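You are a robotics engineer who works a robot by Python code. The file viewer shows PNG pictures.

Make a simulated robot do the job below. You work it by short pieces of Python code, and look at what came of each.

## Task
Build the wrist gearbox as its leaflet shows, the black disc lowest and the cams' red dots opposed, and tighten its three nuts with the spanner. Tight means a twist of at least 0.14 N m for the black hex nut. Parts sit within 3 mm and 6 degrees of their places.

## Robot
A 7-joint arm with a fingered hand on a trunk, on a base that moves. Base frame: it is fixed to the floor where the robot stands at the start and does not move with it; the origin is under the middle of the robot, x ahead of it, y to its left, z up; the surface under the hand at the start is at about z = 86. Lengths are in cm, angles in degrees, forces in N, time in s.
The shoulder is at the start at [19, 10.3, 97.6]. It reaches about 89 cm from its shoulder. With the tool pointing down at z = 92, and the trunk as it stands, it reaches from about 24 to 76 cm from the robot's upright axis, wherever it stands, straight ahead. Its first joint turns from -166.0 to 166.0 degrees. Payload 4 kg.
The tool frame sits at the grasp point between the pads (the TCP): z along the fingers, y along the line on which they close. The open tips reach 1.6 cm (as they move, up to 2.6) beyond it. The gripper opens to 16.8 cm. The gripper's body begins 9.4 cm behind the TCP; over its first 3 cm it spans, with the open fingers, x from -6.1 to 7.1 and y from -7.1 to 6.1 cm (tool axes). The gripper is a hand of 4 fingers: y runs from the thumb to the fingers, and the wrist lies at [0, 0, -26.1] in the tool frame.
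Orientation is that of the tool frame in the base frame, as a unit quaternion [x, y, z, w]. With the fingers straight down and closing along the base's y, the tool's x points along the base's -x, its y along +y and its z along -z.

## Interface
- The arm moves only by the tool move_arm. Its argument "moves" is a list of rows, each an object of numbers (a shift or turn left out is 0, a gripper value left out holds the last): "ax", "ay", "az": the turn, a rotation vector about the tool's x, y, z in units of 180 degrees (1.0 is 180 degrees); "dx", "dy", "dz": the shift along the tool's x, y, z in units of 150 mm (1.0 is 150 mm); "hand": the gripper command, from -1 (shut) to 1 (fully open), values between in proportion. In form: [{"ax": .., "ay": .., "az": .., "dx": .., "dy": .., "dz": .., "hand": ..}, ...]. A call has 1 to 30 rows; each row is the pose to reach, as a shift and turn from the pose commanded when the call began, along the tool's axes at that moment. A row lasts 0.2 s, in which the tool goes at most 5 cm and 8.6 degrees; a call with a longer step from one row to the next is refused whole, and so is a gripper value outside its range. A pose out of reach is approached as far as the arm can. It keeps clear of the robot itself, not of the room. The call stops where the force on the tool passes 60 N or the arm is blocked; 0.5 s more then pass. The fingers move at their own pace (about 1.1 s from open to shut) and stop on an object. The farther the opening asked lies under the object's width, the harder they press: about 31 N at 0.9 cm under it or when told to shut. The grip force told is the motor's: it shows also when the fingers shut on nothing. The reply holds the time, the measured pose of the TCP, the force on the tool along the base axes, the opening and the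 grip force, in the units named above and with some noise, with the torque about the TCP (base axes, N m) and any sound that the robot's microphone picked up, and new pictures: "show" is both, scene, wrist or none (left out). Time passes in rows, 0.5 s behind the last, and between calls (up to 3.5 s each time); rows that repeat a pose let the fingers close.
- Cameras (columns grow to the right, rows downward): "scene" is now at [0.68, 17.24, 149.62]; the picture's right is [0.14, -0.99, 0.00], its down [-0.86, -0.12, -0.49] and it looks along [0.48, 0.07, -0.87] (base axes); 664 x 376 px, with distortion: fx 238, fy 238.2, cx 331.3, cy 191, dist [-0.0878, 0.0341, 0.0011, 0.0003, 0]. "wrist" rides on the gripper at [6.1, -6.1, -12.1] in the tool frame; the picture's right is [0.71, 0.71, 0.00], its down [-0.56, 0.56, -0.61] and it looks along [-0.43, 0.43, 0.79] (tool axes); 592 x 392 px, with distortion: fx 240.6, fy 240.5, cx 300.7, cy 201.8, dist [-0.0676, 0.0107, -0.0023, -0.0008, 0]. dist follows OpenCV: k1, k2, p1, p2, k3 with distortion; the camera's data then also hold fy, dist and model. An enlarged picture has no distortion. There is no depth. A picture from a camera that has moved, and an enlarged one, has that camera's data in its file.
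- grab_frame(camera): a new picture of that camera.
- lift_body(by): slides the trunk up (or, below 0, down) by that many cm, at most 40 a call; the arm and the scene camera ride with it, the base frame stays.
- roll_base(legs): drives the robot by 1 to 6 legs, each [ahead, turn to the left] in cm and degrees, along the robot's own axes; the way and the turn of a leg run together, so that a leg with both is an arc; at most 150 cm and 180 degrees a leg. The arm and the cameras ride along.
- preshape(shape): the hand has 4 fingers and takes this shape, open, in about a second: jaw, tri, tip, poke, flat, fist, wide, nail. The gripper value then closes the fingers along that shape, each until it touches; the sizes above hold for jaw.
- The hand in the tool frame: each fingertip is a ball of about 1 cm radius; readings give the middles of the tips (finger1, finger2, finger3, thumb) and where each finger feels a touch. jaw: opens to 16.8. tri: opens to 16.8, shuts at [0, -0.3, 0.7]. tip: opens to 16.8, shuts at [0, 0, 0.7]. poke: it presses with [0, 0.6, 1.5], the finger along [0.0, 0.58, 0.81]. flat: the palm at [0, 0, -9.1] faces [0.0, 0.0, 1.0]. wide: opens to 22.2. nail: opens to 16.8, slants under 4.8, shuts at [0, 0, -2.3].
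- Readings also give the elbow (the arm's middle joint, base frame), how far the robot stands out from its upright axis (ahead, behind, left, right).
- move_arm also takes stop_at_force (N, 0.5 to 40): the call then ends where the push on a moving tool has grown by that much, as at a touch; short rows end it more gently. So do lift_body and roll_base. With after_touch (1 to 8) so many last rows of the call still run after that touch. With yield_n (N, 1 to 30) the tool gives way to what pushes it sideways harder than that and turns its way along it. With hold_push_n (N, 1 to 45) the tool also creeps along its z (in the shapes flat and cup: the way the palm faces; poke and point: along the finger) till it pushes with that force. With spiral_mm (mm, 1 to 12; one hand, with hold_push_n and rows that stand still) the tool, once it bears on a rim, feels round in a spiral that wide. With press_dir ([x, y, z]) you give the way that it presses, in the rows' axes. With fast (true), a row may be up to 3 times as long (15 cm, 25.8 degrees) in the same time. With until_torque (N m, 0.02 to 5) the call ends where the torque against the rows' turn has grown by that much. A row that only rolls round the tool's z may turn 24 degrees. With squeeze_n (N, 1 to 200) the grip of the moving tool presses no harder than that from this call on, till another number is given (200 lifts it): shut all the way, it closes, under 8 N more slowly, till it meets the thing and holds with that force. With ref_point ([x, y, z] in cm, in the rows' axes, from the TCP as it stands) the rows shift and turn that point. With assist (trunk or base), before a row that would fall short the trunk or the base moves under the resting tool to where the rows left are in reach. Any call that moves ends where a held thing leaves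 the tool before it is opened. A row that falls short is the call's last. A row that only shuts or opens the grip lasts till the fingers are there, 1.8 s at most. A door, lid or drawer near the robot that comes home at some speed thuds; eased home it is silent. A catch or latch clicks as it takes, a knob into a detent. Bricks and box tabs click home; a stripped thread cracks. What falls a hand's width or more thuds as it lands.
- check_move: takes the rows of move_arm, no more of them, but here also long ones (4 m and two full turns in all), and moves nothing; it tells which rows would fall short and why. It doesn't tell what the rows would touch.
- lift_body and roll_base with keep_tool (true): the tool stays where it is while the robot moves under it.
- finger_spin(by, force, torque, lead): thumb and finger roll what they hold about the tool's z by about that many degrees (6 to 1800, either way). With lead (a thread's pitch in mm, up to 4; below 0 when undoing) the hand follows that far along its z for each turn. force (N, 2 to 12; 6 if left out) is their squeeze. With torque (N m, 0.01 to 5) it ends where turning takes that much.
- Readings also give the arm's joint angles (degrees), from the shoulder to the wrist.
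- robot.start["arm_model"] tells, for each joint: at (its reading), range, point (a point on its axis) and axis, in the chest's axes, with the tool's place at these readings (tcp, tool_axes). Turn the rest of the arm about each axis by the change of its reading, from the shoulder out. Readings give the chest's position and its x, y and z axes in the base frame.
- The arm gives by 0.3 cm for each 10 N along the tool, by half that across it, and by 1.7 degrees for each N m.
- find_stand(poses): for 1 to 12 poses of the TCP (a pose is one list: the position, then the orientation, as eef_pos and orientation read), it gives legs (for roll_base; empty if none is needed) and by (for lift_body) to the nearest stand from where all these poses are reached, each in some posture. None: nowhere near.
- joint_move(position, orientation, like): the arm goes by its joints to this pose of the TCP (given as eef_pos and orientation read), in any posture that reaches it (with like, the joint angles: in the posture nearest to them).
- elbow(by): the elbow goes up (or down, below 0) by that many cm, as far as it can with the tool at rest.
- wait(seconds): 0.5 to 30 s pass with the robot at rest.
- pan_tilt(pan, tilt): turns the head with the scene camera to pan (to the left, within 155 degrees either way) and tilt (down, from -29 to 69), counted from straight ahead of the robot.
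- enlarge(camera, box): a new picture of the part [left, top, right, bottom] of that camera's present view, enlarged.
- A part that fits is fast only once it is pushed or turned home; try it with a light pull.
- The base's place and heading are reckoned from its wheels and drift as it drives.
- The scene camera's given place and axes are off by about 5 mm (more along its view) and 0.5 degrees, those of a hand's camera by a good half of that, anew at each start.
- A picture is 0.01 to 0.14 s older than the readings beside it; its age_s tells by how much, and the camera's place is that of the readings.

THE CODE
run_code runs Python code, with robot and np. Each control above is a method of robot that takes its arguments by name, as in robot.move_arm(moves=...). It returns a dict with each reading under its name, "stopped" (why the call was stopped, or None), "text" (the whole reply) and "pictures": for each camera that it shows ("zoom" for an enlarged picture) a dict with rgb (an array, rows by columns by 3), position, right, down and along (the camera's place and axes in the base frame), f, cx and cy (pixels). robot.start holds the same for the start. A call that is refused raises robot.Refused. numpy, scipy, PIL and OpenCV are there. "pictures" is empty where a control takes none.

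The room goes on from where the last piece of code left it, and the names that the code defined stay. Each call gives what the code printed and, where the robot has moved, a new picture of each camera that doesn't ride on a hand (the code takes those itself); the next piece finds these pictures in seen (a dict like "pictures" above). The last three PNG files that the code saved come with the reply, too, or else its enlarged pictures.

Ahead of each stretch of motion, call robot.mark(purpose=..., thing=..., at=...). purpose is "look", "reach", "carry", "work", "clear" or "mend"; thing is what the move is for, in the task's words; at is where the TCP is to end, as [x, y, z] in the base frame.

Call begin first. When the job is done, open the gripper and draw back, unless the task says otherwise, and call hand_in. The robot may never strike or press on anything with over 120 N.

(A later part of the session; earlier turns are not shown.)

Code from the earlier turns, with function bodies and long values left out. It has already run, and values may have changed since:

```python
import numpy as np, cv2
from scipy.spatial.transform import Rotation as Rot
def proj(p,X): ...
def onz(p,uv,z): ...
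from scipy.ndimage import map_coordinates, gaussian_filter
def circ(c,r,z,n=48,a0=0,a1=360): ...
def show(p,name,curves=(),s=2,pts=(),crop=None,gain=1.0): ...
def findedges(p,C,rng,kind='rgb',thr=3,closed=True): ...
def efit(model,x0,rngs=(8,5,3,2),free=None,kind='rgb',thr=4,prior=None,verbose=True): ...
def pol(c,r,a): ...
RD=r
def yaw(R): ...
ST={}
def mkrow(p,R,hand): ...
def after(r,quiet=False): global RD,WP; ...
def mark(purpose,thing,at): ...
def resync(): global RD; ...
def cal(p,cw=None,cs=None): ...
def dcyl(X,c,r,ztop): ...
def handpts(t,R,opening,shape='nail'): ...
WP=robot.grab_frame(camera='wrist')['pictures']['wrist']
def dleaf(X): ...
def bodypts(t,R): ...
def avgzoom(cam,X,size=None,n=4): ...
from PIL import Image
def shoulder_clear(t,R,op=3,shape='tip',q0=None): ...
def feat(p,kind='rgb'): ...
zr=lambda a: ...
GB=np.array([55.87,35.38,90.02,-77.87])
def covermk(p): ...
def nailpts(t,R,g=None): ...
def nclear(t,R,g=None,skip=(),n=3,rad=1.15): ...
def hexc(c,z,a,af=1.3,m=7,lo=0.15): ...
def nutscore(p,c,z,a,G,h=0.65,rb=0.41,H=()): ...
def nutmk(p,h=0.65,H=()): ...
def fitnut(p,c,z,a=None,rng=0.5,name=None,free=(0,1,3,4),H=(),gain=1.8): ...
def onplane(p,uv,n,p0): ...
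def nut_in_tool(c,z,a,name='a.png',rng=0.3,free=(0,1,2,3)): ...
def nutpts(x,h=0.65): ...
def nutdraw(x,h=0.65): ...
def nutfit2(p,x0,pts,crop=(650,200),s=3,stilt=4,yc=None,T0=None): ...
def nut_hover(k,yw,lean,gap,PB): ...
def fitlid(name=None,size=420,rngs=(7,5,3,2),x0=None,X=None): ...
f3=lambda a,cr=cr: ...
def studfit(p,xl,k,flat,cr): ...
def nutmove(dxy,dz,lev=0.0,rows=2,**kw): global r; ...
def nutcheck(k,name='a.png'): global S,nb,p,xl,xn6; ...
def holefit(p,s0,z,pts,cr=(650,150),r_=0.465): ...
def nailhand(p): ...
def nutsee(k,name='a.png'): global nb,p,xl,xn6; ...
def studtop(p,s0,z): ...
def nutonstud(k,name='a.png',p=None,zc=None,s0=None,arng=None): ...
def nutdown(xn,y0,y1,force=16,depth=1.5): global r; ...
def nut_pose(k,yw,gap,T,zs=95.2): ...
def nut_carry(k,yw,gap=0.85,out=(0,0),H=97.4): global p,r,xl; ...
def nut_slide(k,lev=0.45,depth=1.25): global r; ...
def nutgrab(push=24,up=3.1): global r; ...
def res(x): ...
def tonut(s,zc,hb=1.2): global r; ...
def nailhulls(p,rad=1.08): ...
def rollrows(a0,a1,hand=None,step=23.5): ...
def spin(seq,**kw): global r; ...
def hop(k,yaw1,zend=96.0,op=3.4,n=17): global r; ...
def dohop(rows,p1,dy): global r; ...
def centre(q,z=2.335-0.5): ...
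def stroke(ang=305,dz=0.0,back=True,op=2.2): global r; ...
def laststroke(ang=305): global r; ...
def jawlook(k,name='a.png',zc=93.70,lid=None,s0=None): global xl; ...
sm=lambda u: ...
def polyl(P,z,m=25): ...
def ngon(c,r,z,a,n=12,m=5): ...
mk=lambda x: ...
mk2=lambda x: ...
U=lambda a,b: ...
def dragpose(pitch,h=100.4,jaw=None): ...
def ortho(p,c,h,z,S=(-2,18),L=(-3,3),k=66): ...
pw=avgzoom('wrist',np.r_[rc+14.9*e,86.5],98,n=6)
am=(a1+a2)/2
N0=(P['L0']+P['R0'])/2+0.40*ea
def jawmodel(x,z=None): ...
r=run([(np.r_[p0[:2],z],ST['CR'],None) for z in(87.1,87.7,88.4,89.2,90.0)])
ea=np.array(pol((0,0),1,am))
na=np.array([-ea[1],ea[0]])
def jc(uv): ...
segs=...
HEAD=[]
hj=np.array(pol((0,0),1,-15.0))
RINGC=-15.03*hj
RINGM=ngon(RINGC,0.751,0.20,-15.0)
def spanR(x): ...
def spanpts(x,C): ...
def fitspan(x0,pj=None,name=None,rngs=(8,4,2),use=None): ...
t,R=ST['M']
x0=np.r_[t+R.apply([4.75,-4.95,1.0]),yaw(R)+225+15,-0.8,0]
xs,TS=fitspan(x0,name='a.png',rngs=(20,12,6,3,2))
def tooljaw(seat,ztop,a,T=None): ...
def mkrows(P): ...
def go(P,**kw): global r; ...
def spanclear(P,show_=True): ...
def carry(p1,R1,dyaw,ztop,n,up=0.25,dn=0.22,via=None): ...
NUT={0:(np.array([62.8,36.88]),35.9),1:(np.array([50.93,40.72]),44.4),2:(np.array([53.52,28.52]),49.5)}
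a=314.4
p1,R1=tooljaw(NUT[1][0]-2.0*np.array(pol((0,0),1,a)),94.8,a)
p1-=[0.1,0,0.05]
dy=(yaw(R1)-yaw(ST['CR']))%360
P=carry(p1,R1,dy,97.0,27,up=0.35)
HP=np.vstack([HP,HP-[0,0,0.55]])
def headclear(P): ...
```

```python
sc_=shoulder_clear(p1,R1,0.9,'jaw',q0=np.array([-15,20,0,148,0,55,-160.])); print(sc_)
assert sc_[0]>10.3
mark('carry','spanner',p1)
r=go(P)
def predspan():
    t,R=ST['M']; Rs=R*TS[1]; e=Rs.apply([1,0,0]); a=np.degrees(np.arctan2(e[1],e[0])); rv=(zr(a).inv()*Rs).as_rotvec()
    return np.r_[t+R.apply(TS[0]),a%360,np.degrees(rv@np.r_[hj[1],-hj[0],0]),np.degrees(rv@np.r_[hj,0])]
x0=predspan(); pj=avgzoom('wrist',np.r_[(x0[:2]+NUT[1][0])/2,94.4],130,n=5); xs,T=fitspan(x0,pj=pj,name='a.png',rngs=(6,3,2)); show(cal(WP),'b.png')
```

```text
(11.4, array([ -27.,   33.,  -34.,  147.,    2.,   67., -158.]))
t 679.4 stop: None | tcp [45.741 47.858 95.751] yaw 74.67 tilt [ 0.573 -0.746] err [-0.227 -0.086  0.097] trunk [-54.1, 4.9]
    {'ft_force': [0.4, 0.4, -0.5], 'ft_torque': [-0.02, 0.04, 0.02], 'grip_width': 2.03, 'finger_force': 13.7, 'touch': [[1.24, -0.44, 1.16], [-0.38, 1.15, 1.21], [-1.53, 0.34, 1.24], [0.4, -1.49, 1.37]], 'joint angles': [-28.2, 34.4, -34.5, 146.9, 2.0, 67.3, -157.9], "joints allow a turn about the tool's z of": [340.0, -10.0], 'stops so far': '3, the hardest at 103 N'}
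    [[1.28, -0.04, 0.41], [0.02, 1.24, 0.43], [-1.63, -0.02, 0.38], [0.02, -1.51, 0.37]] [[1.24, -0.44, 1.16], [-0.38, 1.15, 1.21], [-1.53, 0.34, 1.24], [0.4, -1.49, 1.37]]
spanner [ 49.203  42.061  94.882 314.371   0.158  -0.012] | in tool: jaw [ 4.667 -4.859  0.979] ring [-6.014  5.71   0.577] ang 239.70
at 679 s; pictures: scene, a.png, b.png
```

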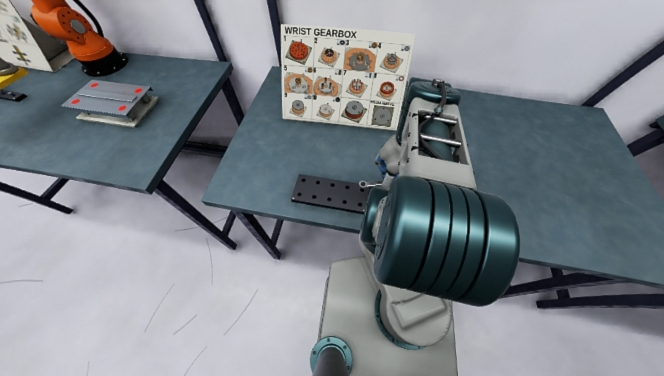

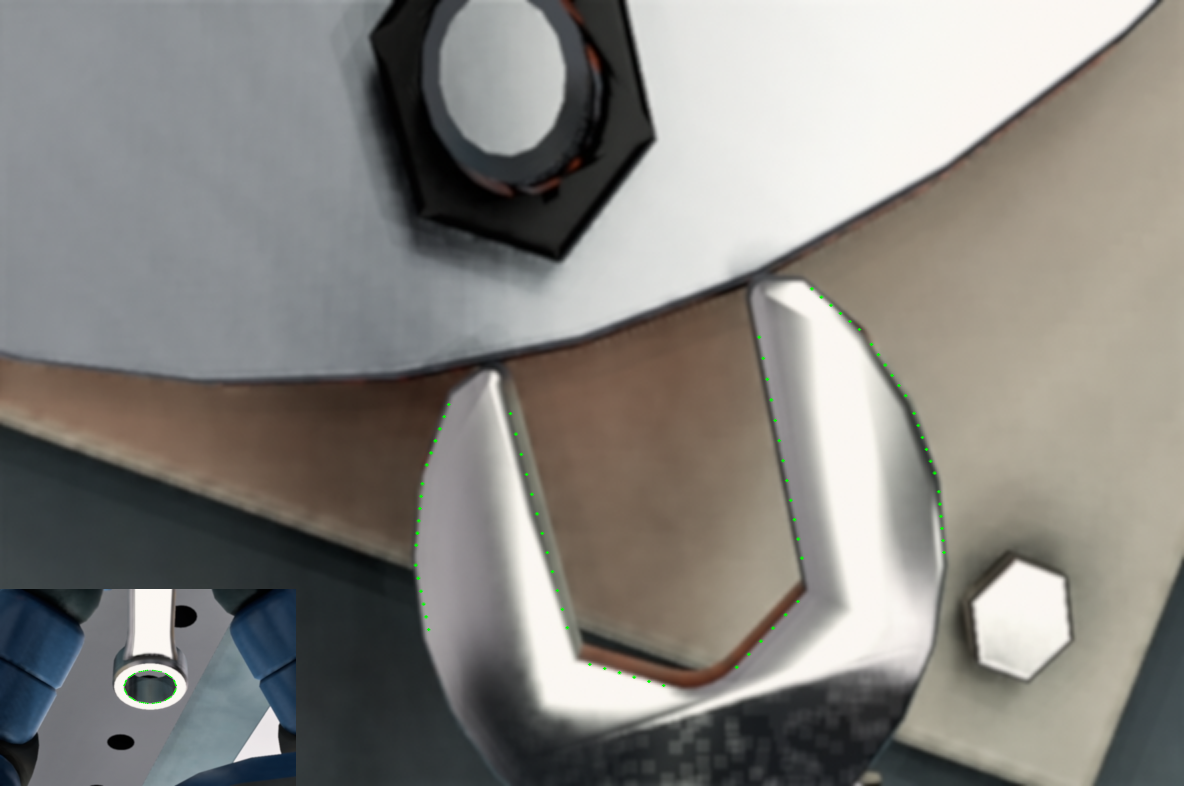

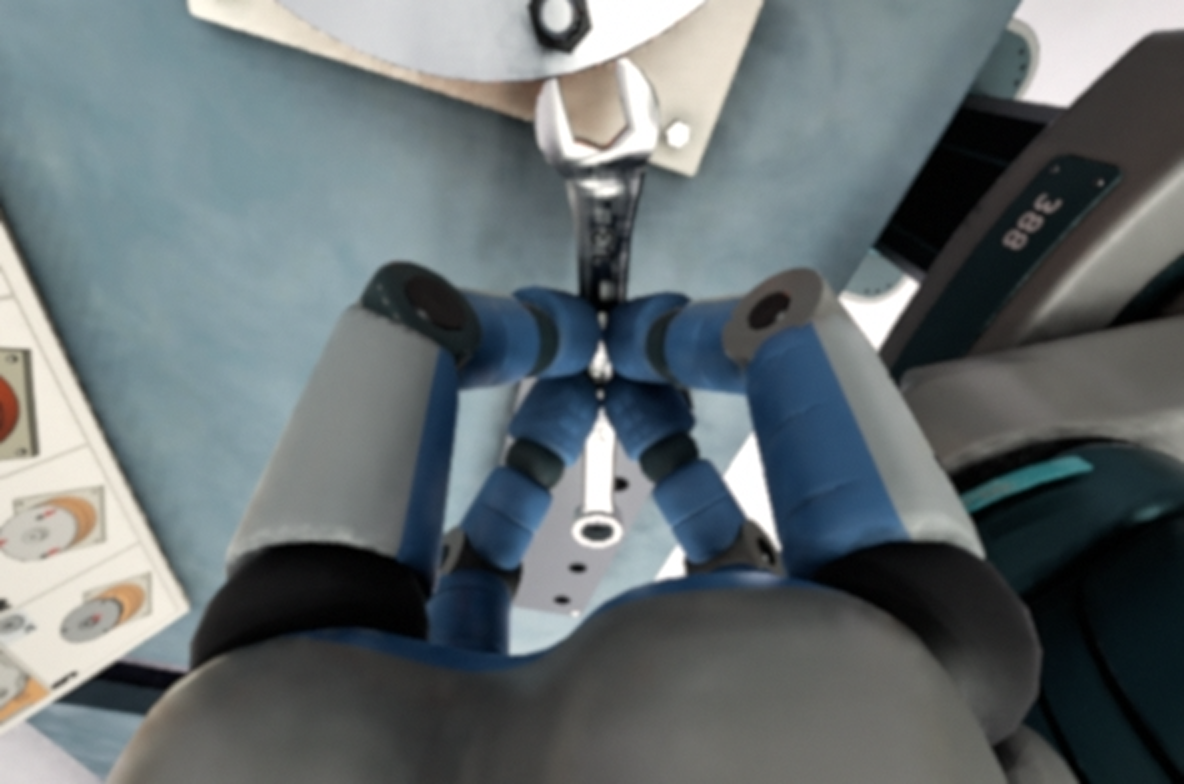

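```python
def nutrel(pj,xs,c0,a0,z=94.35,name='a.png',search=0.3,hidden=False):
    F=feat(pj,'rgb'); G=np.sqrt((np.gradient(F,axis=0)**2).sum(2)+(np.gradient(F,axis=1)**2).sum(2)); H,W=G.shape
    def sc(c,a):
        uv=proj(pj,np.vstack(hexc(c,z,a,m=7))); ok=(uv[:,1]>3)&(uv[:,1]<H-3); return np.sqrt(np.minimum(map_coordinates(G,[uv[ok,1],uv[ok,0]],order=1,mode='nearest'),25)).mean()
    b=max((sc(np.array(c0)+[i,j],a),i,j,a) for i in np.arange(-search,search+.001,0.03) for j in np.arange(-search,search+.001,0.03) for a in a0+np.arange(-9,9.1,3))
    x=efit(lambda x:[(pj,C,False) for C in hexc(x[:2],x[2],x[3],m=9)],[c0[0]+b[1],c0[1]+b[2],z,b[3]],rngs=(4,2.5,2),free=[0,1,3],verbose=False)
    ea=np.array(pol((0,0),1,xs[3])); na=np.array([-ea[1],ea[0]]); d=x[:2]-xs[:2]; da=(x[3]+30-xs[3]+30)%60-30
    print('nut',x,'flat dir %.1f'%(x[3]%60),'| in jaw: along %.3f lat %.3f dang %.2f'%(d@ea,d@na,da),'head underside over cover %.2f'%(xs[2]-0.55-93.70))
    if name: show(pj,name,hexc(x[:2],x[2],x[3],m=9)+[spanpts(xs,C) for C in HEAD],gain=1.3)
    return x,d@ea,d@na,da
xn,al,la,da=nutrel(pj,xs,NUT[1][0],44.4)
x=efit(lambda x:[(pj,C,False) for C in hexc(x[:2],x[2],x[3],m=9)],xn,rngs=(2,2)); print('free z',x)
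```

```text
nut [50.864 40.741 94.35  44.606] flat dir 44.6 | in jaw: along 2.105 lat 0.265 dang 0.24 head underside over cover 0.63
fit n 24 med|r| 0.05 inl 0.96
free z [50.874 40.747 94.088 44.655]
at 679 s; pictures: a.png
```

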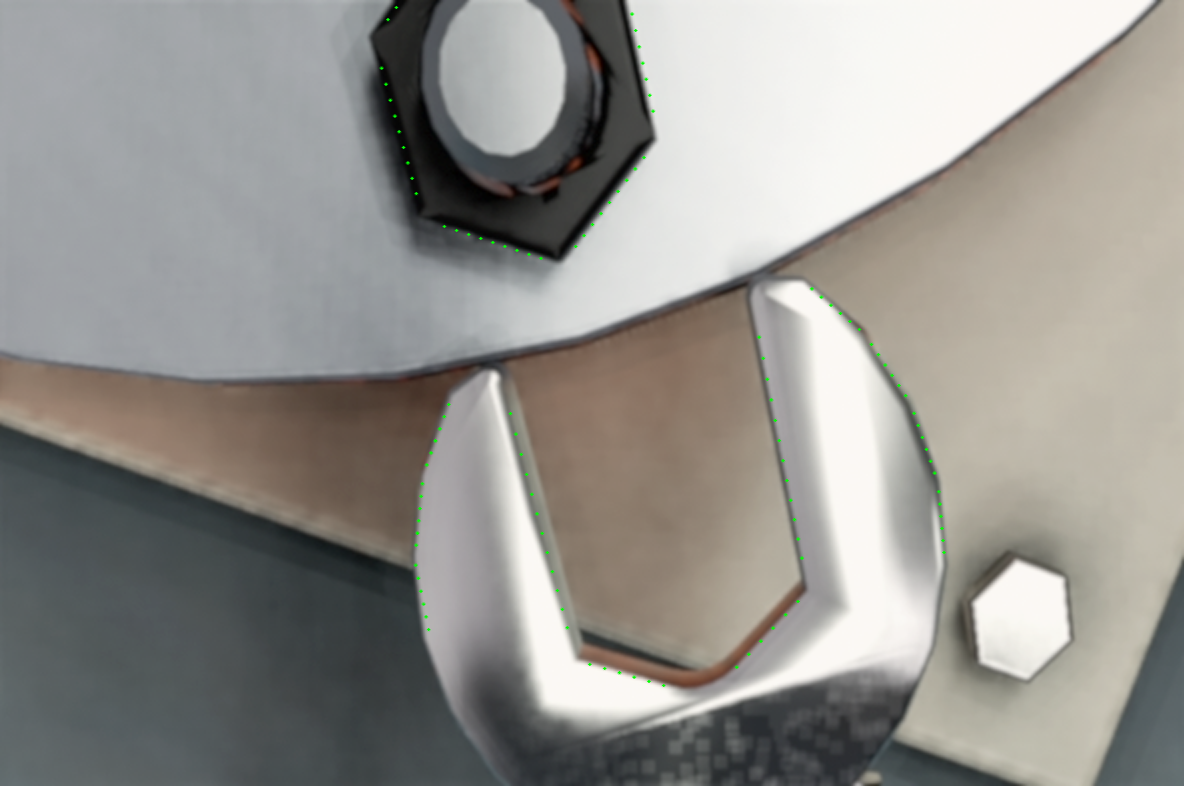

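```python
def jawmove(al,la,dz,da=0,n=2,**kw):
    ea=np.array(pol((0,0),1,xs[3])); na=np.array([-ea[1],ea[0]]); p0=ST['CP'].copy(); R0_=ST['CR']; j0=p0+R0_.apply(TS[0]); P=[]
    for i in range(n):
        u=(i+1)/n; ul=min(1,u*kw.pop('lead',1) if False else u); R=zr(da*u)*R0_; j=j0+np.r_[al*u*ea+la*ul*na,dz*u]; P.append((j-R.apply(TS[0]),R,None))
    return go(P,**kw)
def look(k,name='a.png',a0=None,use=None):
    global xs,xn,pj,TL
    x0=predspan(); c0=xn[:2] if look.k==k else NUT[k][0]; a0=(xn[3] if look.k==k else NUT[k][1]) if a0 is None else a0; look.k=k
    pj=avgzoom('wrist',np.r_[(x0[:2]+c0)/2,94.4],130,n=5); xs,TL=fitspan(x0,pj=pj,rngs=(6,3,2),use=use); xn,al,la,da=nutrel(pj,xs,c0,a0,name=name); return al,la,da
look.k=1
mark('carry','spanner',ST['CP']+[0.6,-0.25,-0.46])
jawmove(0.58,0.265,-0.46,n=3)
al,la,da=look(1)
```

```text
t 680.5 stop: None | tcp [46.473 47.623 95.234] yaw 74.63 tilt [ 0.419 -0.498] err [-0.09  -0.091  0.04 ] trunk [-54.1, 4.9]
    {'ft_force': [-0.6, -0.1, -1.1], 'ft_torque': [-0.02, 0.06, 0.0], 'grip_width': 2.03, 'finger_force': 14.3, 'touch': [[1.19, -0.34, 1.21], [-0.42, 1.13, 1.27], [-1.48, 0.37, 1.18], [0.42, -1.47, 1.28]], 'joint angles': [-27.2, 33.9, -32.9, 146.8, 1.7, 65.7, -158.1], "joints allow a turn about the tool's z of": [340.0, -10.0], 'stops so far': '3, the hardest at 103 N'}
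    [[1.28, -0.04, 0.41], [0.02, 1.24, 0.43], [-1.63, -0.02, 0.38], [0.02, -1.51, 0.37]] [[1.19, -0.34, 1.21], [-0.42, 1.13, 1.27], [-1.48, 0.37, 1.18], [0.42, -1.47, 1.28]]
spanner [ 49.931  41.827  94.328 314.345  -0.148  -0.009] | in tool: jaw [ 4.667 -4.861  0.982] ring [-6.012  5.71   0.575] ang 239.71
nut [50.984 40.726 94.35  44.591] flat dir 44.6 | in jaw: along 1.524 lat -0.016 dang 0.25 head underside over cover 0.08
at 680 s; pictures: scene, a.png
```

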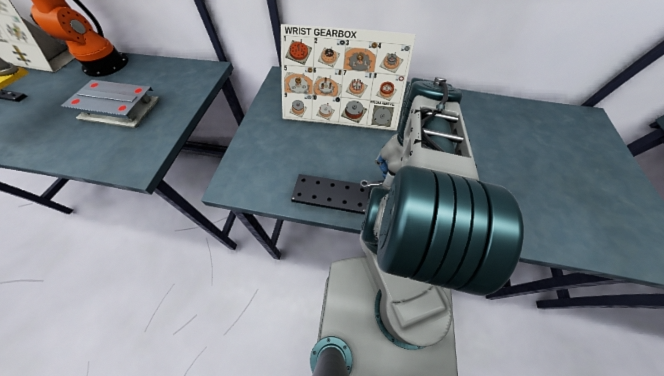

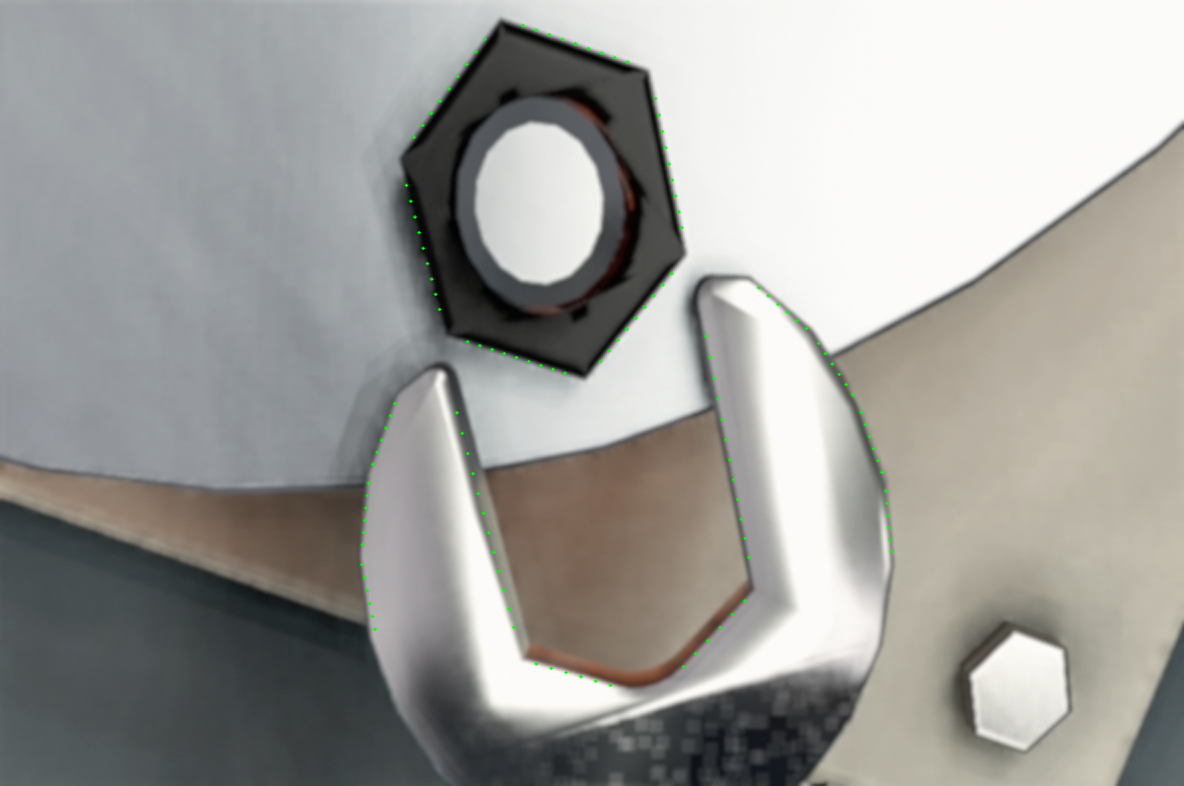

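```python
def engage(al,la,dz,n=6,**kw):
    ea=np.array(pol((0,0),1,xs[3])); na=np.array([-ea[1],ea[0]]); p0=ST['CP'].copy(); f=np.array([0.06,0.16,0.34,0.6,0.85,1,1,1,1])
    P=[(p0+np.r_[al*u*ea+la*min(1,u/0.06)*na,dz*min(1,u/0.16)],ST['CR'],None) for u in f]; mark('carry','spanner',P[-1][0]); return go(P,stop_at_force=3)
r=engage(1.42,-0.016,0.05)
al,la,da=look(1,use=[4,5,6,7,8,9,10,2,3]); print(r['text'][:420])
```

```text
t 682.4 stop: None | tcp [47.387 46.562 95.347] yaw 74.66 tilt [ 0.499 -0.59 ] err [-0.158 -0.126  0.102] trunk [-54.1, 4.9]
    {'ft_force': [-0.2, 0.9, -0.1], 'mean force': [-0.21, 0.29, -0.73], 'ft_torque': [0.01, 0.0, 0.0], 'grip_width': 2.03, 'finger_force': 14.1, 'touch': [[1.2, -0.41, 1.2], [-0.41, 1.08, 1.24], [-1.53, 0.39, 1.17], [0.38, -1.48, 1.29]], 'joint angles': [-24.8, 33.5, -31.7, 146.0, 1.7, 65.2, -160.0], "joints allow a turn about the tool's z of": [340.0, -10.0], 'stops so far': '3, the hardest at 103 N'}
    [[1.28, -0.04, 0.41], [0.02, 1.24, 0.43], [-1.63, -0.02, 0.38], [0.02, -1.51, 0.37]] [[1.2, -0.41, 1.2], [-0.41, 1.08, 1.24], [-1.53, 0.39, 1.17], [0.38, -1.48, 1.29]]
spanner [ 50.845  40.758  94.527 314.352   0.248  -0.063] | in tool: jaw [ 4.676 -4.861  0.91 ] ring [-6.007  5.708  0.576] ang 239.69
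nut [51.185 40.738 94.35  39.03 ] flat dir 39.0 | in jaw: along 0.252 lat 0.229 dang -5.32 head underside over cover 0.28
t: 682.4
eef_pos: [47.4, 46.64, 95.31]
orientation: [-0.607, 0.794, -0.007, 0.0]
ft_force: [-0.2, 0.9, -0.1]
mean force: [-0.21, 0.29, -0.73]
ft_torque: [0.01, 0.0, 0.0]
grip_width: 2.03
finger_force: 14.1
shape: jaw
fingertips: [[1.28, -0.04, 0.41], [0.02, 1.24, 0.43], [-1.63, -0.02, 0.38], [0.02, -1.51, 0.37]]
touch: [[1.2, -0.41, 1.2], [-0.41, 1.08, 1.24], [-1.53, 0.39, 1.17], [0.38, -1.48, 1.29]]
joint angles: [-
at 682 s; pictures: scene, a.png
```

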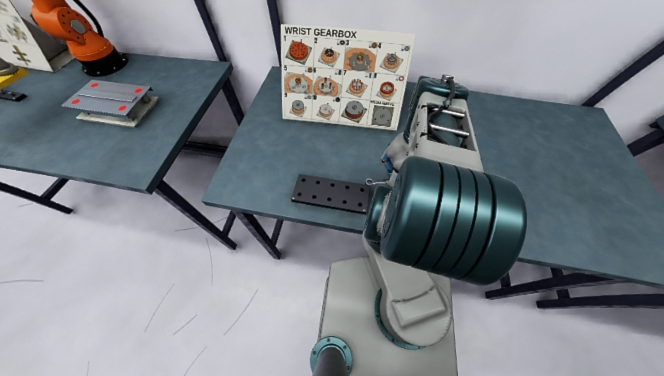

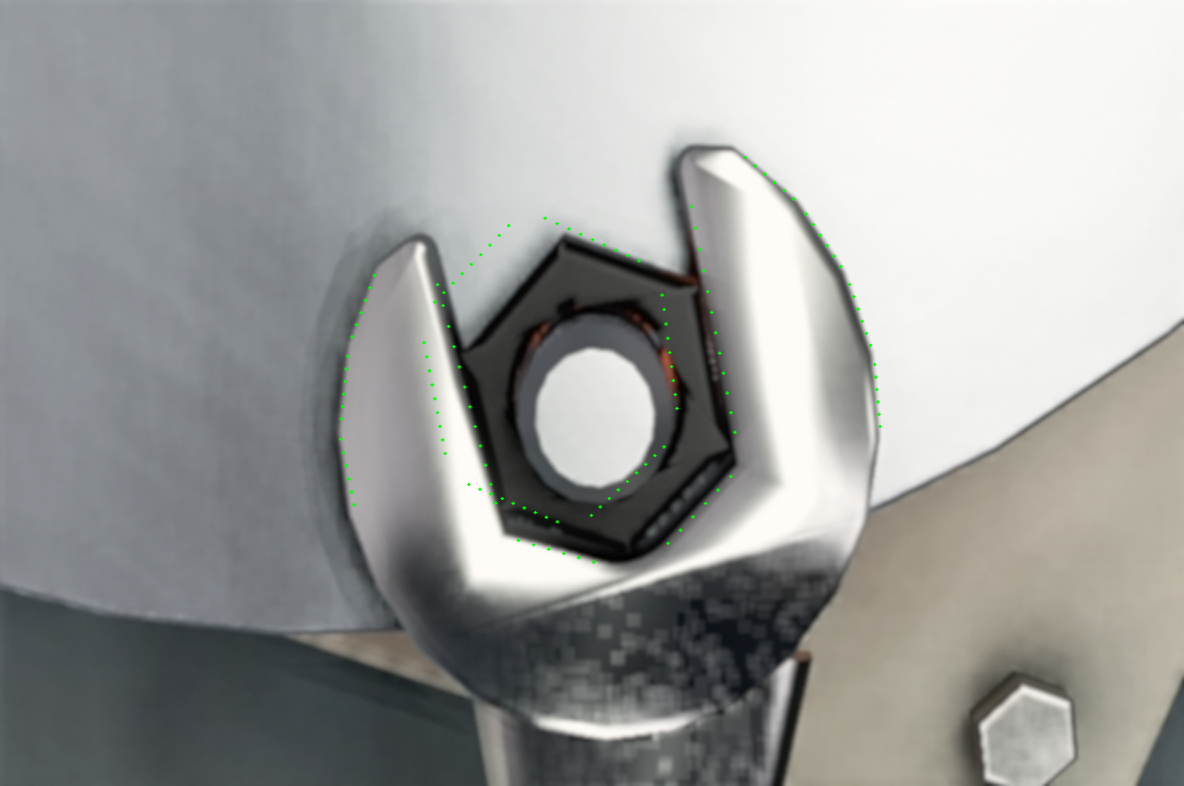

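```python
def look2(k,name='a.png',guess=None):
    "nut inside the jaw"
    global xs,xn,pj,TL
    x0=predspan(); pj=avgzoom('wrist',np.r_[x0[:2],94.4],110,n=5); xs,TL=fitspan(x0,pj=pj,rngs=(8,4,2),use=[4,5,6,7,8,9,10,2,3])
    ea=np.array(pol((0,0),1,xs[3])); na=np.array([-ea[1],ea[0]]); s=studtop(pj,xs[:2]+0.12*ea,95.19)
    F=feat(pj,'rgb'); G=np.sqrt((np.gradient(F,axis=0)**2).sum(2)+(np.gradient(F,axis=1)**2).sum(2))
    def front(c,a):  # a: direction of the corner that points out of the mouth
        V=[np.r_[pol(c,0.7455,a+d),94.35] for d in(-60,0,60)]; return [np.linspace(V[0],V[1],12)[3:-1],np.linspace(V[1],V[2],12)[1:-3]]
    sc=lambda a:(lambda uv:np.minimum(map_coordinates(G,[uv[:,1],uv[:,0]],order=1,mode='nearest'),60).mean())(proj(pj,np.vstack(front(s,a))))
    a=max((sc(a),a) for a in xs[3]+np.arange(-29,30,1.))[1]
    x=efit(lambda x:[(pj,C,False) for C in front(x[:2],x[2])],np.r_[s,a],rngs=(3,2),prior=lambda x:(x[:2]-s)/0.05,verbose=False)
    xn=np.r_[s,94.35,x[2]-30]; d=s-xs[:2]; print('nut',s,'corner dir %.1f'%x[2],'| in jaw: along %.3f lat %.3f dang %.2f'%(d@ea,d@na,x[2]-xs[3]))
    if name: show(pj,name,front(x[:2],x[2])+[circ(s,0.29,95.19,20)]+[spanpts(xs,C) for C in HEAD],gain=1.3)
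    t,R=ST['M']; look2.c=R.inv().apply(np.r_[s,94.1]-t); return x[2]
a_=look2(1); F0=np.array(r['mean force']); print([k for k in r.keys()])
```

```text
spanner [ 50.844  40.757  94.522 314.347   0.228  -0.045] | in tool: jaw [ 4.677 -4.86   0.914] ring [-6.007  5.707  0.575] ang 239.69
nut [50.922 40.71 ] corner dir 313.0 | in jaw: along 0.088 lat 0.023 dang -1.33
['stopped', 'text', 't', 'eef_pos', 'orientation', 'ft_force', 'mean force', 'ft_torque', 'grip_width', 'finger_force', 'shape', 'fingertips', 'touch', 'joint angles', 'elbow', "joints allow a turn about the tool's z of", 'trunk travel left (down, up)', 'robot x, y, heading', 'stands out', 'chest position', 'chest axes', 'head pan, tilt', 'stops so far', 'pictures']
at 682 s; pictures: a.png
```

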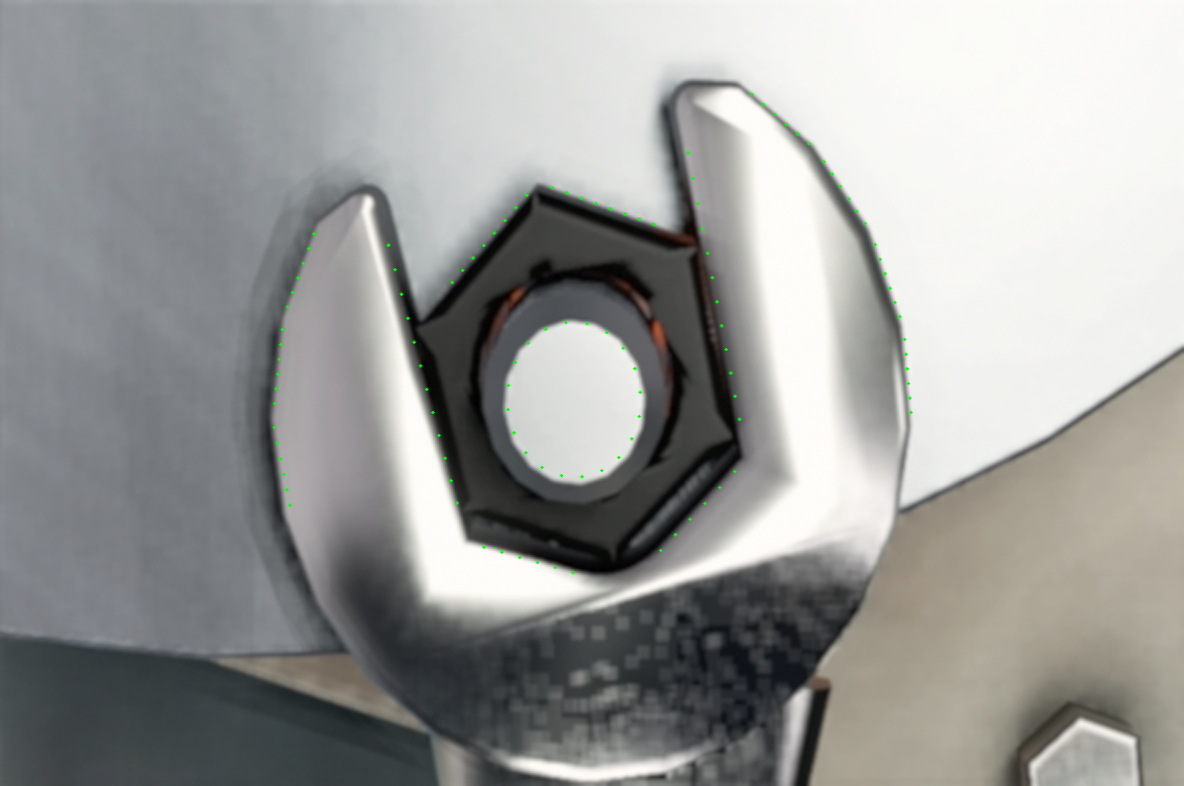

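```python
def twist(r,F0_=None):
    t,R=ST['M']; rr=(-R.apply(look2.c))[:2]/100; F=np.array(r.get('mean force',r['ft_force']))-(F0 if F0_ is None else F0_); m=rr[0]*F[1]-rr[1]*F[0]
    print('   twist %.3f (force part %.3f%s, torque part %.2f) F'%(m+r['ft_torque'][2],m,' mean' if 'mean force' in r else '',r['ft_torque'][2]),F); return m+r['ft_torque'][2]
def turn(steps,nh=4,shift=(0,0,0),**kw):
    "clockwise about the nut's axis; steps in degrees per row"
    global r
    A=np.r_[np.cumsum(steps),[sum(steps)]*nh]; R0_=ST['CR']; ax=R0_.inv().apply([0,0,-1]); c=look2.c; sh=R0_.inv().apply(shift)/15
    rows=[dict(ax=float(ax[0]*a/180),ay=float(ax[1]*a/180),az=float(ax[2]*a/180),dx=float(sh[0]*a/A[-1]),dy=float(sh[1]*a/A[-1]),dz=float(sh[2]*a/A[-1])) for a in A]
    piv=ST['CP']+R0_.apply(c)+shift; R1=zr(-A[-1])*R0_; p1=piv-R1.apply(c); mark('work','black hex nut',p1)
    r=robot.move_arm(moves=rows,ref_point=[float(v) for v in c],**kw); ST['CP'],ST['CR']=p1,R1; after(r)
    if r['stopped']: resync()
    print('   ',RD['fingertips'],RD.get('touch'),RD.get('sound')); twist(r); return r
r=turn([0.8,1.2,1.2,1.0,0.8]+[0.45]*14,until_torque=0.12,stop_at_force=2.5)
a_=look2(1); print(r['text'][:300])
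```

```text
t 688.8 stop: None | tcp [48.474 47.215 95.274] yaw 63.68 tilt [ 0.504 -0.794] err [-0.284 -0.056  0.03 ] trunk [-54.1, 4.9]
    {'ft_force': [1.1, 0.4, 0.0], 'mean force': [1.38, -0.12, -0.13], 'ft_torque': [-0.02, -0.07, 0.12], 'grip_width': 2.0, 'finger_force': 14.4, 'touch': [[1.19, -0.48, 1.15], [-0.29, 1.21, 1.16], [-1.46, 0.42, 1.18], [0.4, -1.46, 1.29]], 'joint angles': [-27.7, 36.8, -27.1, 143.1, 2.0, 63.6, -149.6], "joints allow a turn about the tool's z of": [330.0, -60.0], 'stops so far': '3, the hardest at 103 N'}
    [[1.3, -0.05, 0.37], [0.02, 1.24, 0.43], [-1.63, -0.02, 0.38], [0.02, -1.51, 0.37]] [[1.19, -0.48, 1.15], [-0.29, 1.21, 1.16], [-1.46, 0.42, 1.18], [0.4, -1.46, 1.29]] None
   twist 0.028 (force part -0.092 mean, torque part 0.12) F [ 1.59 -0.41  0.6 ]
spanner [ 50.783  40.856  94.464 303.514   0.382   0.025] | in tool: jaw [ 4.667 -4.877  0.919] ring [-5.989  5.718  0.579] ang 239.83
nut [50.867 40.763] corner dir 305.4 | in jaw: along 0.124 lat 0.018 dang 1.88
t: 688.8
eef_pos: [48.6, 47.24, 95.38]
orientation: [-0.527, 0.85, -0.008, 0.0]
ft_force: [1.1, 0.4, 0.0]
mean force: [1.38, -0.12, -0.13]
ft_torque: [-0.02, -0.07, 0.12]
grip_width: 2.0
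finger_force: 14.4
shape: jaw
fingertips: [[1.3, -0.05, 0.37], [0.02, 1.24, 0.43], [-1.63, -0.02, 0.38], [0.02, -
at 689 s; pictures: scene, a.png
```

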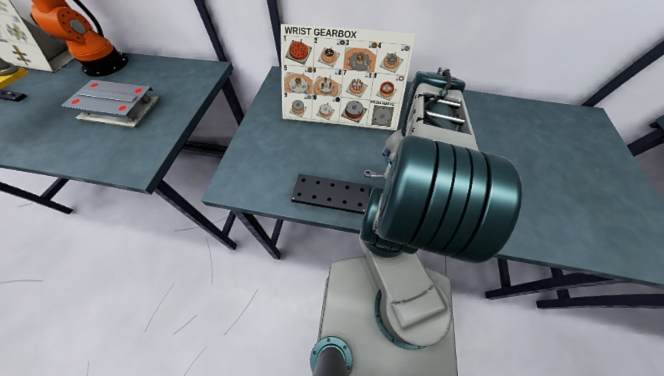

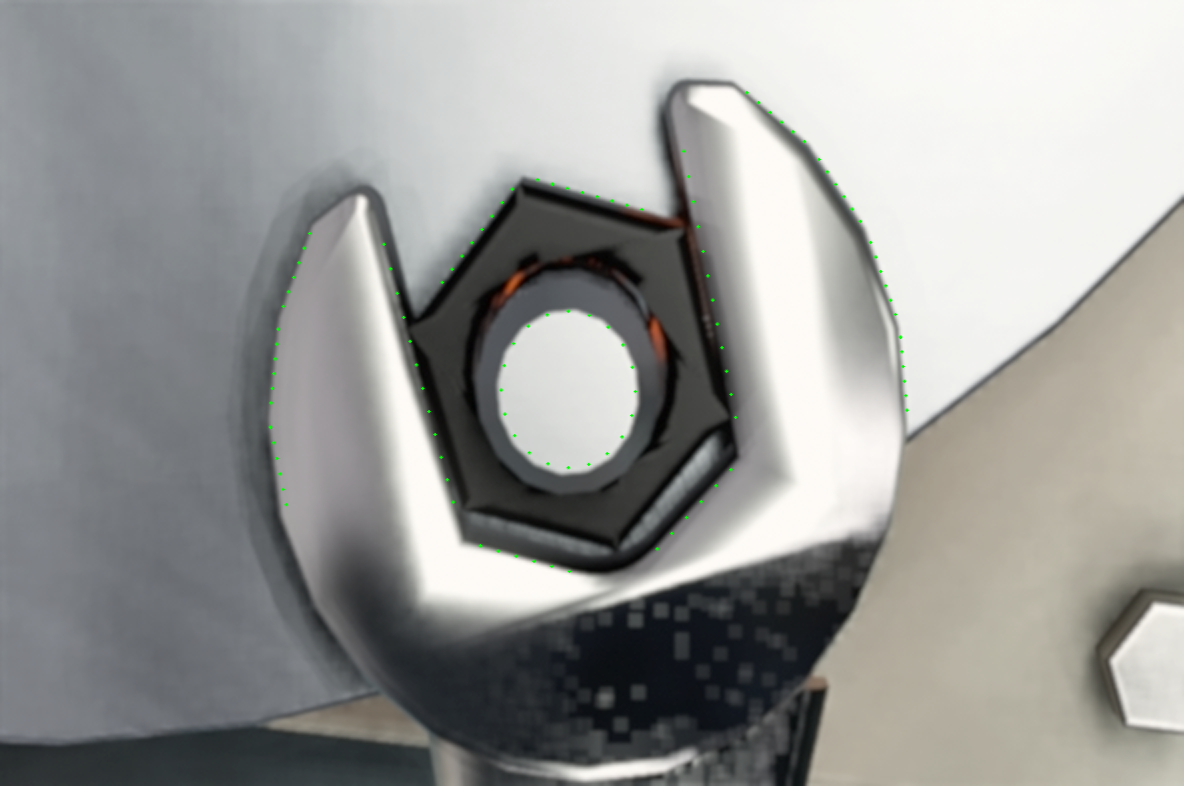

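```python
TW=[(1,313.0,0.0),(1,a_,0.028)]
r=turn([0.8,1.2]+[1.5]*14+[1.0],shift=(0.06,-0.04,-0.03),until_torque=0.12,stop_at_force=5)
a_=look2(1); TW.append((1,a_,twist(r)))
```

```text
t 693.2 stop: None | tcp [51.324 47.629 95.296] yaw 39.54 tilt [-0.032 -0.561] err [-0.325 -0.008  0.082] trunk [-54.1, 4.9]
    {'ft_force': [-1.3, 0.4, -0.3], 'mean force': [-0.97, 0.14, -0.34], 'ft_torque': [-0.05, 0.0, -0.08], 'grip_width': 2.0, 'finger_force': 13.8, 'touch': [[1.11, -0.34, 1.22], [-0.36, 1.17, 1.11], [-1.45, 0.41, 1.19], [0.48, -1.47, 1.3]], 'joint angles': [-29.4, 39.5, -18.5, 136.6, 1.4, 62.0, -126.1], "joints allow a turn about the tool's z of": [300.0, -50.0], 'stops so far': '3, the hardest at 103 N'}
    [[1.28, -0.05, 0.52], [0.02, 1.24, 0.43], [-1.63, -0.02, 0.38], [0.02, -1.51, 0.37]] [[1.11, -0.34, 1.22], [-0.36, 1.17, 1.11], [-1.45, 0.41, 1.19], [0.48, -1.47, 1.3]] None
   twist -0.029 (force part 0.051 mean, torque part -0.08) F [-0.76 -0.15  0.39]
spanner [ 50.805  40.893  94.473 279.21    0.135  -0.219] | in tool: jaw [ 4.683 -4.858  0.89 ] ring [-6.005  5.707  0.578] ang 239.67
nut [50.833 40.824] corner dir 268.3 | in jaw: along 0.073 lat 0.017 dang -10.86
   twist -0.029 (force part 0.051 mean, torque part -0.08) F [-0.76 -0.15  0.39]
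at 693 s; pictures: scene, a.png
```

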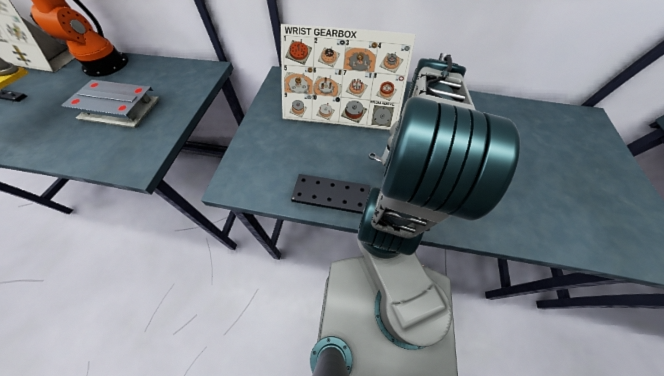

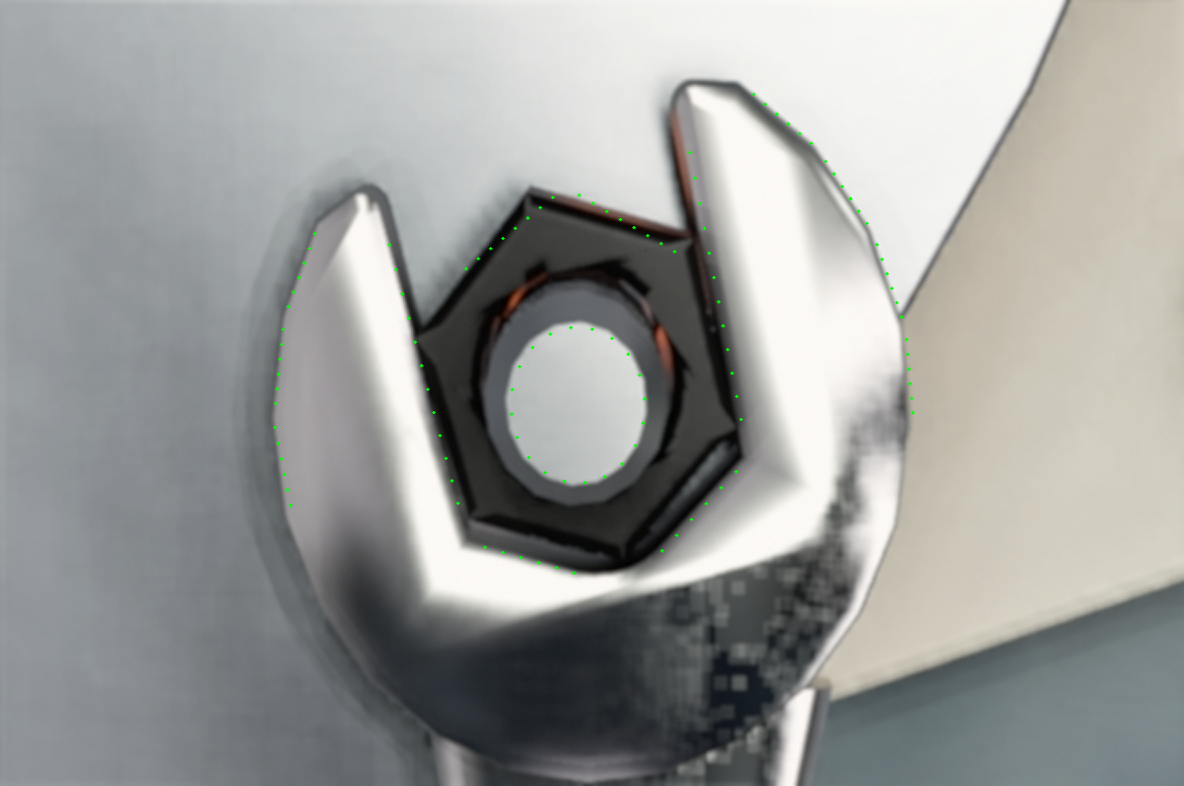

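```python
def sweepclear(k,rel):
    s=NUT[k][0]; a=GB[3]+90+120*k+rel+195; t,R=tooljaw(s,94.45,a); X=handpts(t,R,-0.08,'jaw'); S=t+R.apply(TS[0]+TS[1].apply(np.c_[np.outer(np.linspace(-1.5,-15,28),hj),np.full(28,-0.3)])); Bp,rb=bodypts(t,R)
    o=dict(boss=dcyl(X,GB[:2],2.0,95.55).min()-1.2,sboss=dcyl(S,GB[:2],2.0,95.55).min()-0.8,stud=min(min(dcyl(X,NUT[j][0],0.75,95.2).min()-1.2,dcyl(S,NUT[j][0],0.75,95.2).min()-1.1) for j in range(3) if j!=k),leaf=min(dleaf(S).min()-1.1,dleaf(X).min()-1.2,(dleaf(Bp)-rb).min()),sh=np.linalg.norm(S[:,:2]-[27.9,47.7],axis=1).min())
    return {a:round(float(b),1) for a,b in o.items()},round(float(yaw(R)))
for k in range(3):
    for rel in(130,120,90,60,30,-90,-120,-130,-135): print(k,rel,*sweepclear(k,rel))
r=turn([0.8,1.5]+[2.0]*26+[1.2],nh=0,shift=(0.0,0,0),until_torque=0.12,stop_at_force=5)
a_=look2(1); print('rel',(xs[3]-195-GB[3]-90-120+180)%360-180)
```

```text
0 130 {'boss': 0.4, 'sboss': 2.6, 'stud': 1.9, 'leaf': 18.3, 'sh': 23.1} 98
0 120 {'boss': 1.2, 'sboss': 3.3, 'stud': 2.6, 'leaf': 17.8, 'sh': 24.8} 88
0 90 {'boss': 3.2, 'sboss': 4.4, 'stud': 6.7, 'leaf': 14.3, 'sh': 32.0} 58
0 60 {'boss': 5.2, 'sboss': 5.1, 'stud': 8.3, 'leaf': 8.0, 'sh': 36.6} 28
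0 30 {'boss': 7.0, 'sboss': 5.6, 'stud': 10.6, 'leaf': 5.8, 'sh': 37.3} -2
0 -90 {'boss': 3.4, 'sboss': 4.4, 'stud': 7.0, 'leaf': 20.0, 'sh': 37.3} -122
0 -120 {'boss': 1.4, 'sboss': 3.3, 'stud': 2.9, 'leaf': 20.3, 'sh': 36.6} -152
0 -130 {'boss': 0.7, 'sboss': 2.6, 'stud': 2.1, 'leaf': 20.4, 'sh': 35.9} -162
0 -135 {'boss': 0.4, 'sboss': 2.2, 'stud': 1.4, 'leaf': 20.4, 'sh': 35.2} -167
1 130 {'boss': 0.6, 'sboss': 2.8, 'stud': 1.9, 'leaf': 26.1, 'sh': 24.3} -142
1 120 {'boss': 1.3, 'sboss': 3.5, 'stud': 2.6, 'leaf': 26.3, 'sh': 24.1} -152
1 90 {'boss': 3.4, 'sboss': 4.6, 'stud': 6.7, 'leaf': 26.6, 'sh': 20.6} 178
1 60 {'boss': 5.3, 'sboss': 5.3, 'stud': 8.3, 'leaf': 26.6, 'sh': 13.1} 148
1 30 {'boss': 7.2, 'sboss': 5.8, 'stud': 10.6, 'leaf': 26.3, 'sh': 9.1} 118
1 -90 {'boss': 3.5, 'sboss': 4.6, 'stud': 7.0, 'leaf': 12.5, 'sh': 24.9} -2
1 -120 {'boss': 1.5, 'sboss': 3.5, 'stud': 2.9, 'leaf': 12.5, 'sh': 25.4} -32
1 -130 {'boss': 0.8, 'sboss': 2.7, 'stud': 2.0, 'leaf': 14.1, 'sh': 25.5} -42
1 -135 {'boss': 0.4, 'sboss': 2.3, 'stud': 1.4, 'leaf': 15.1, 'sh': 25.5} -47
2 130 {'boss': 0.5, 'sboss': 2.7, 'stud': 1.9, 'leaf': 19.3, 'sh': 32.8} -22
2 120 {'boss': 1.2, 'sboss': 3.4, 'stud': 2.6, 'leaf': 21.3, 'sh': 33.0} -32
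2 90 {'boss': 3.2, 'sboss': 4.6, 'stud': 6.7, 'leaf': 26.5, 'sh': 33.4} -62
2 60 {'boss': 5.2, 'sboss': 5.3, 'stud': 8.3, 'leaf': 29.5, 'sh': 33.5} -92
2 30 {'boss': 7.1, 'sboss': 5.8, 'stud': 10.6, 'leaf': 31.6, 'sh': 33.1} -122
2 -90 {'boss': 3.6, 'sboss': 4.6, 'stud': 7.0, 'leaf': 30.7, 'sh': 18.5} 118
2 -120 {'boss': 1.6, 'sboss': 3.5, 'stud': 2.9, 'leaf': 28.8, 'sh': 17.5} 88
2 -130 {'boss': 0.9, 'sboss': 2.8, 'stud': 2.0, 'leaf': 27.8, 'sh': 18.8} 78
2 -135 {'boss': 0.5, 'sboss': 2.4, 'stud': 1.4, 'leaf': 27.0, 'sh': 19.7} 73
t 699.3 stop: None | tcp [56.906 44.169 95.288] yaw -15.84 tilt [-0.793 -0.258] err [-0.143 -0.11   0.074] trunk [-54.1, 4.9]
    {'ft_force': [1.5, 2.0, 0.5], 'ft_torque': [0.02, 0.01, -0.05], 'grip_width': 2.0, 'finger_force': 13.9, 'touch': [[1.2, -0.41, 1.23], [-0.4, 1.11, 1.18], [-1.5, 0.41, 1.2], [0.34, -1.47, 1.32]], 'joint angles': [-28.2, 46.3, -5.9, 125.1, 0.7, 61.6, -78.1], "joints allow a turn about the tool's z of": [250.0, -100.0], 'stops so far': '3, the hardest at 103 N'}
    [[1.31, -0.02, 0.4], [0.02, 1.24, 0.43], [-1.63, -0.02, 0.38], [0.02, -1.51, 0.37]] [[1.2, -0.41, 1.23], [-0.4, 1.11, 1.18], [-1.5, 0.41, 1.2], [0.34, -1.47, 1.32]] None
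   twist -0.009 (force part 0.041, torque part -0.05) F [1.71 1.71 1.23]
spanner [ 51.079  40.758  94.479 223.891   0.384  -0.399] | in tool: jaw [ 4.664 -4.865  0.905] ring [-6.013  5.711  0.591] ang 239.73
nut [51.038 40.712] corner dir 232.8 | in jaw: along 0.062 lat 0.005 dang 8.95
rel -103.23876485797405
at 699 s; pictures: scene, a.png
```

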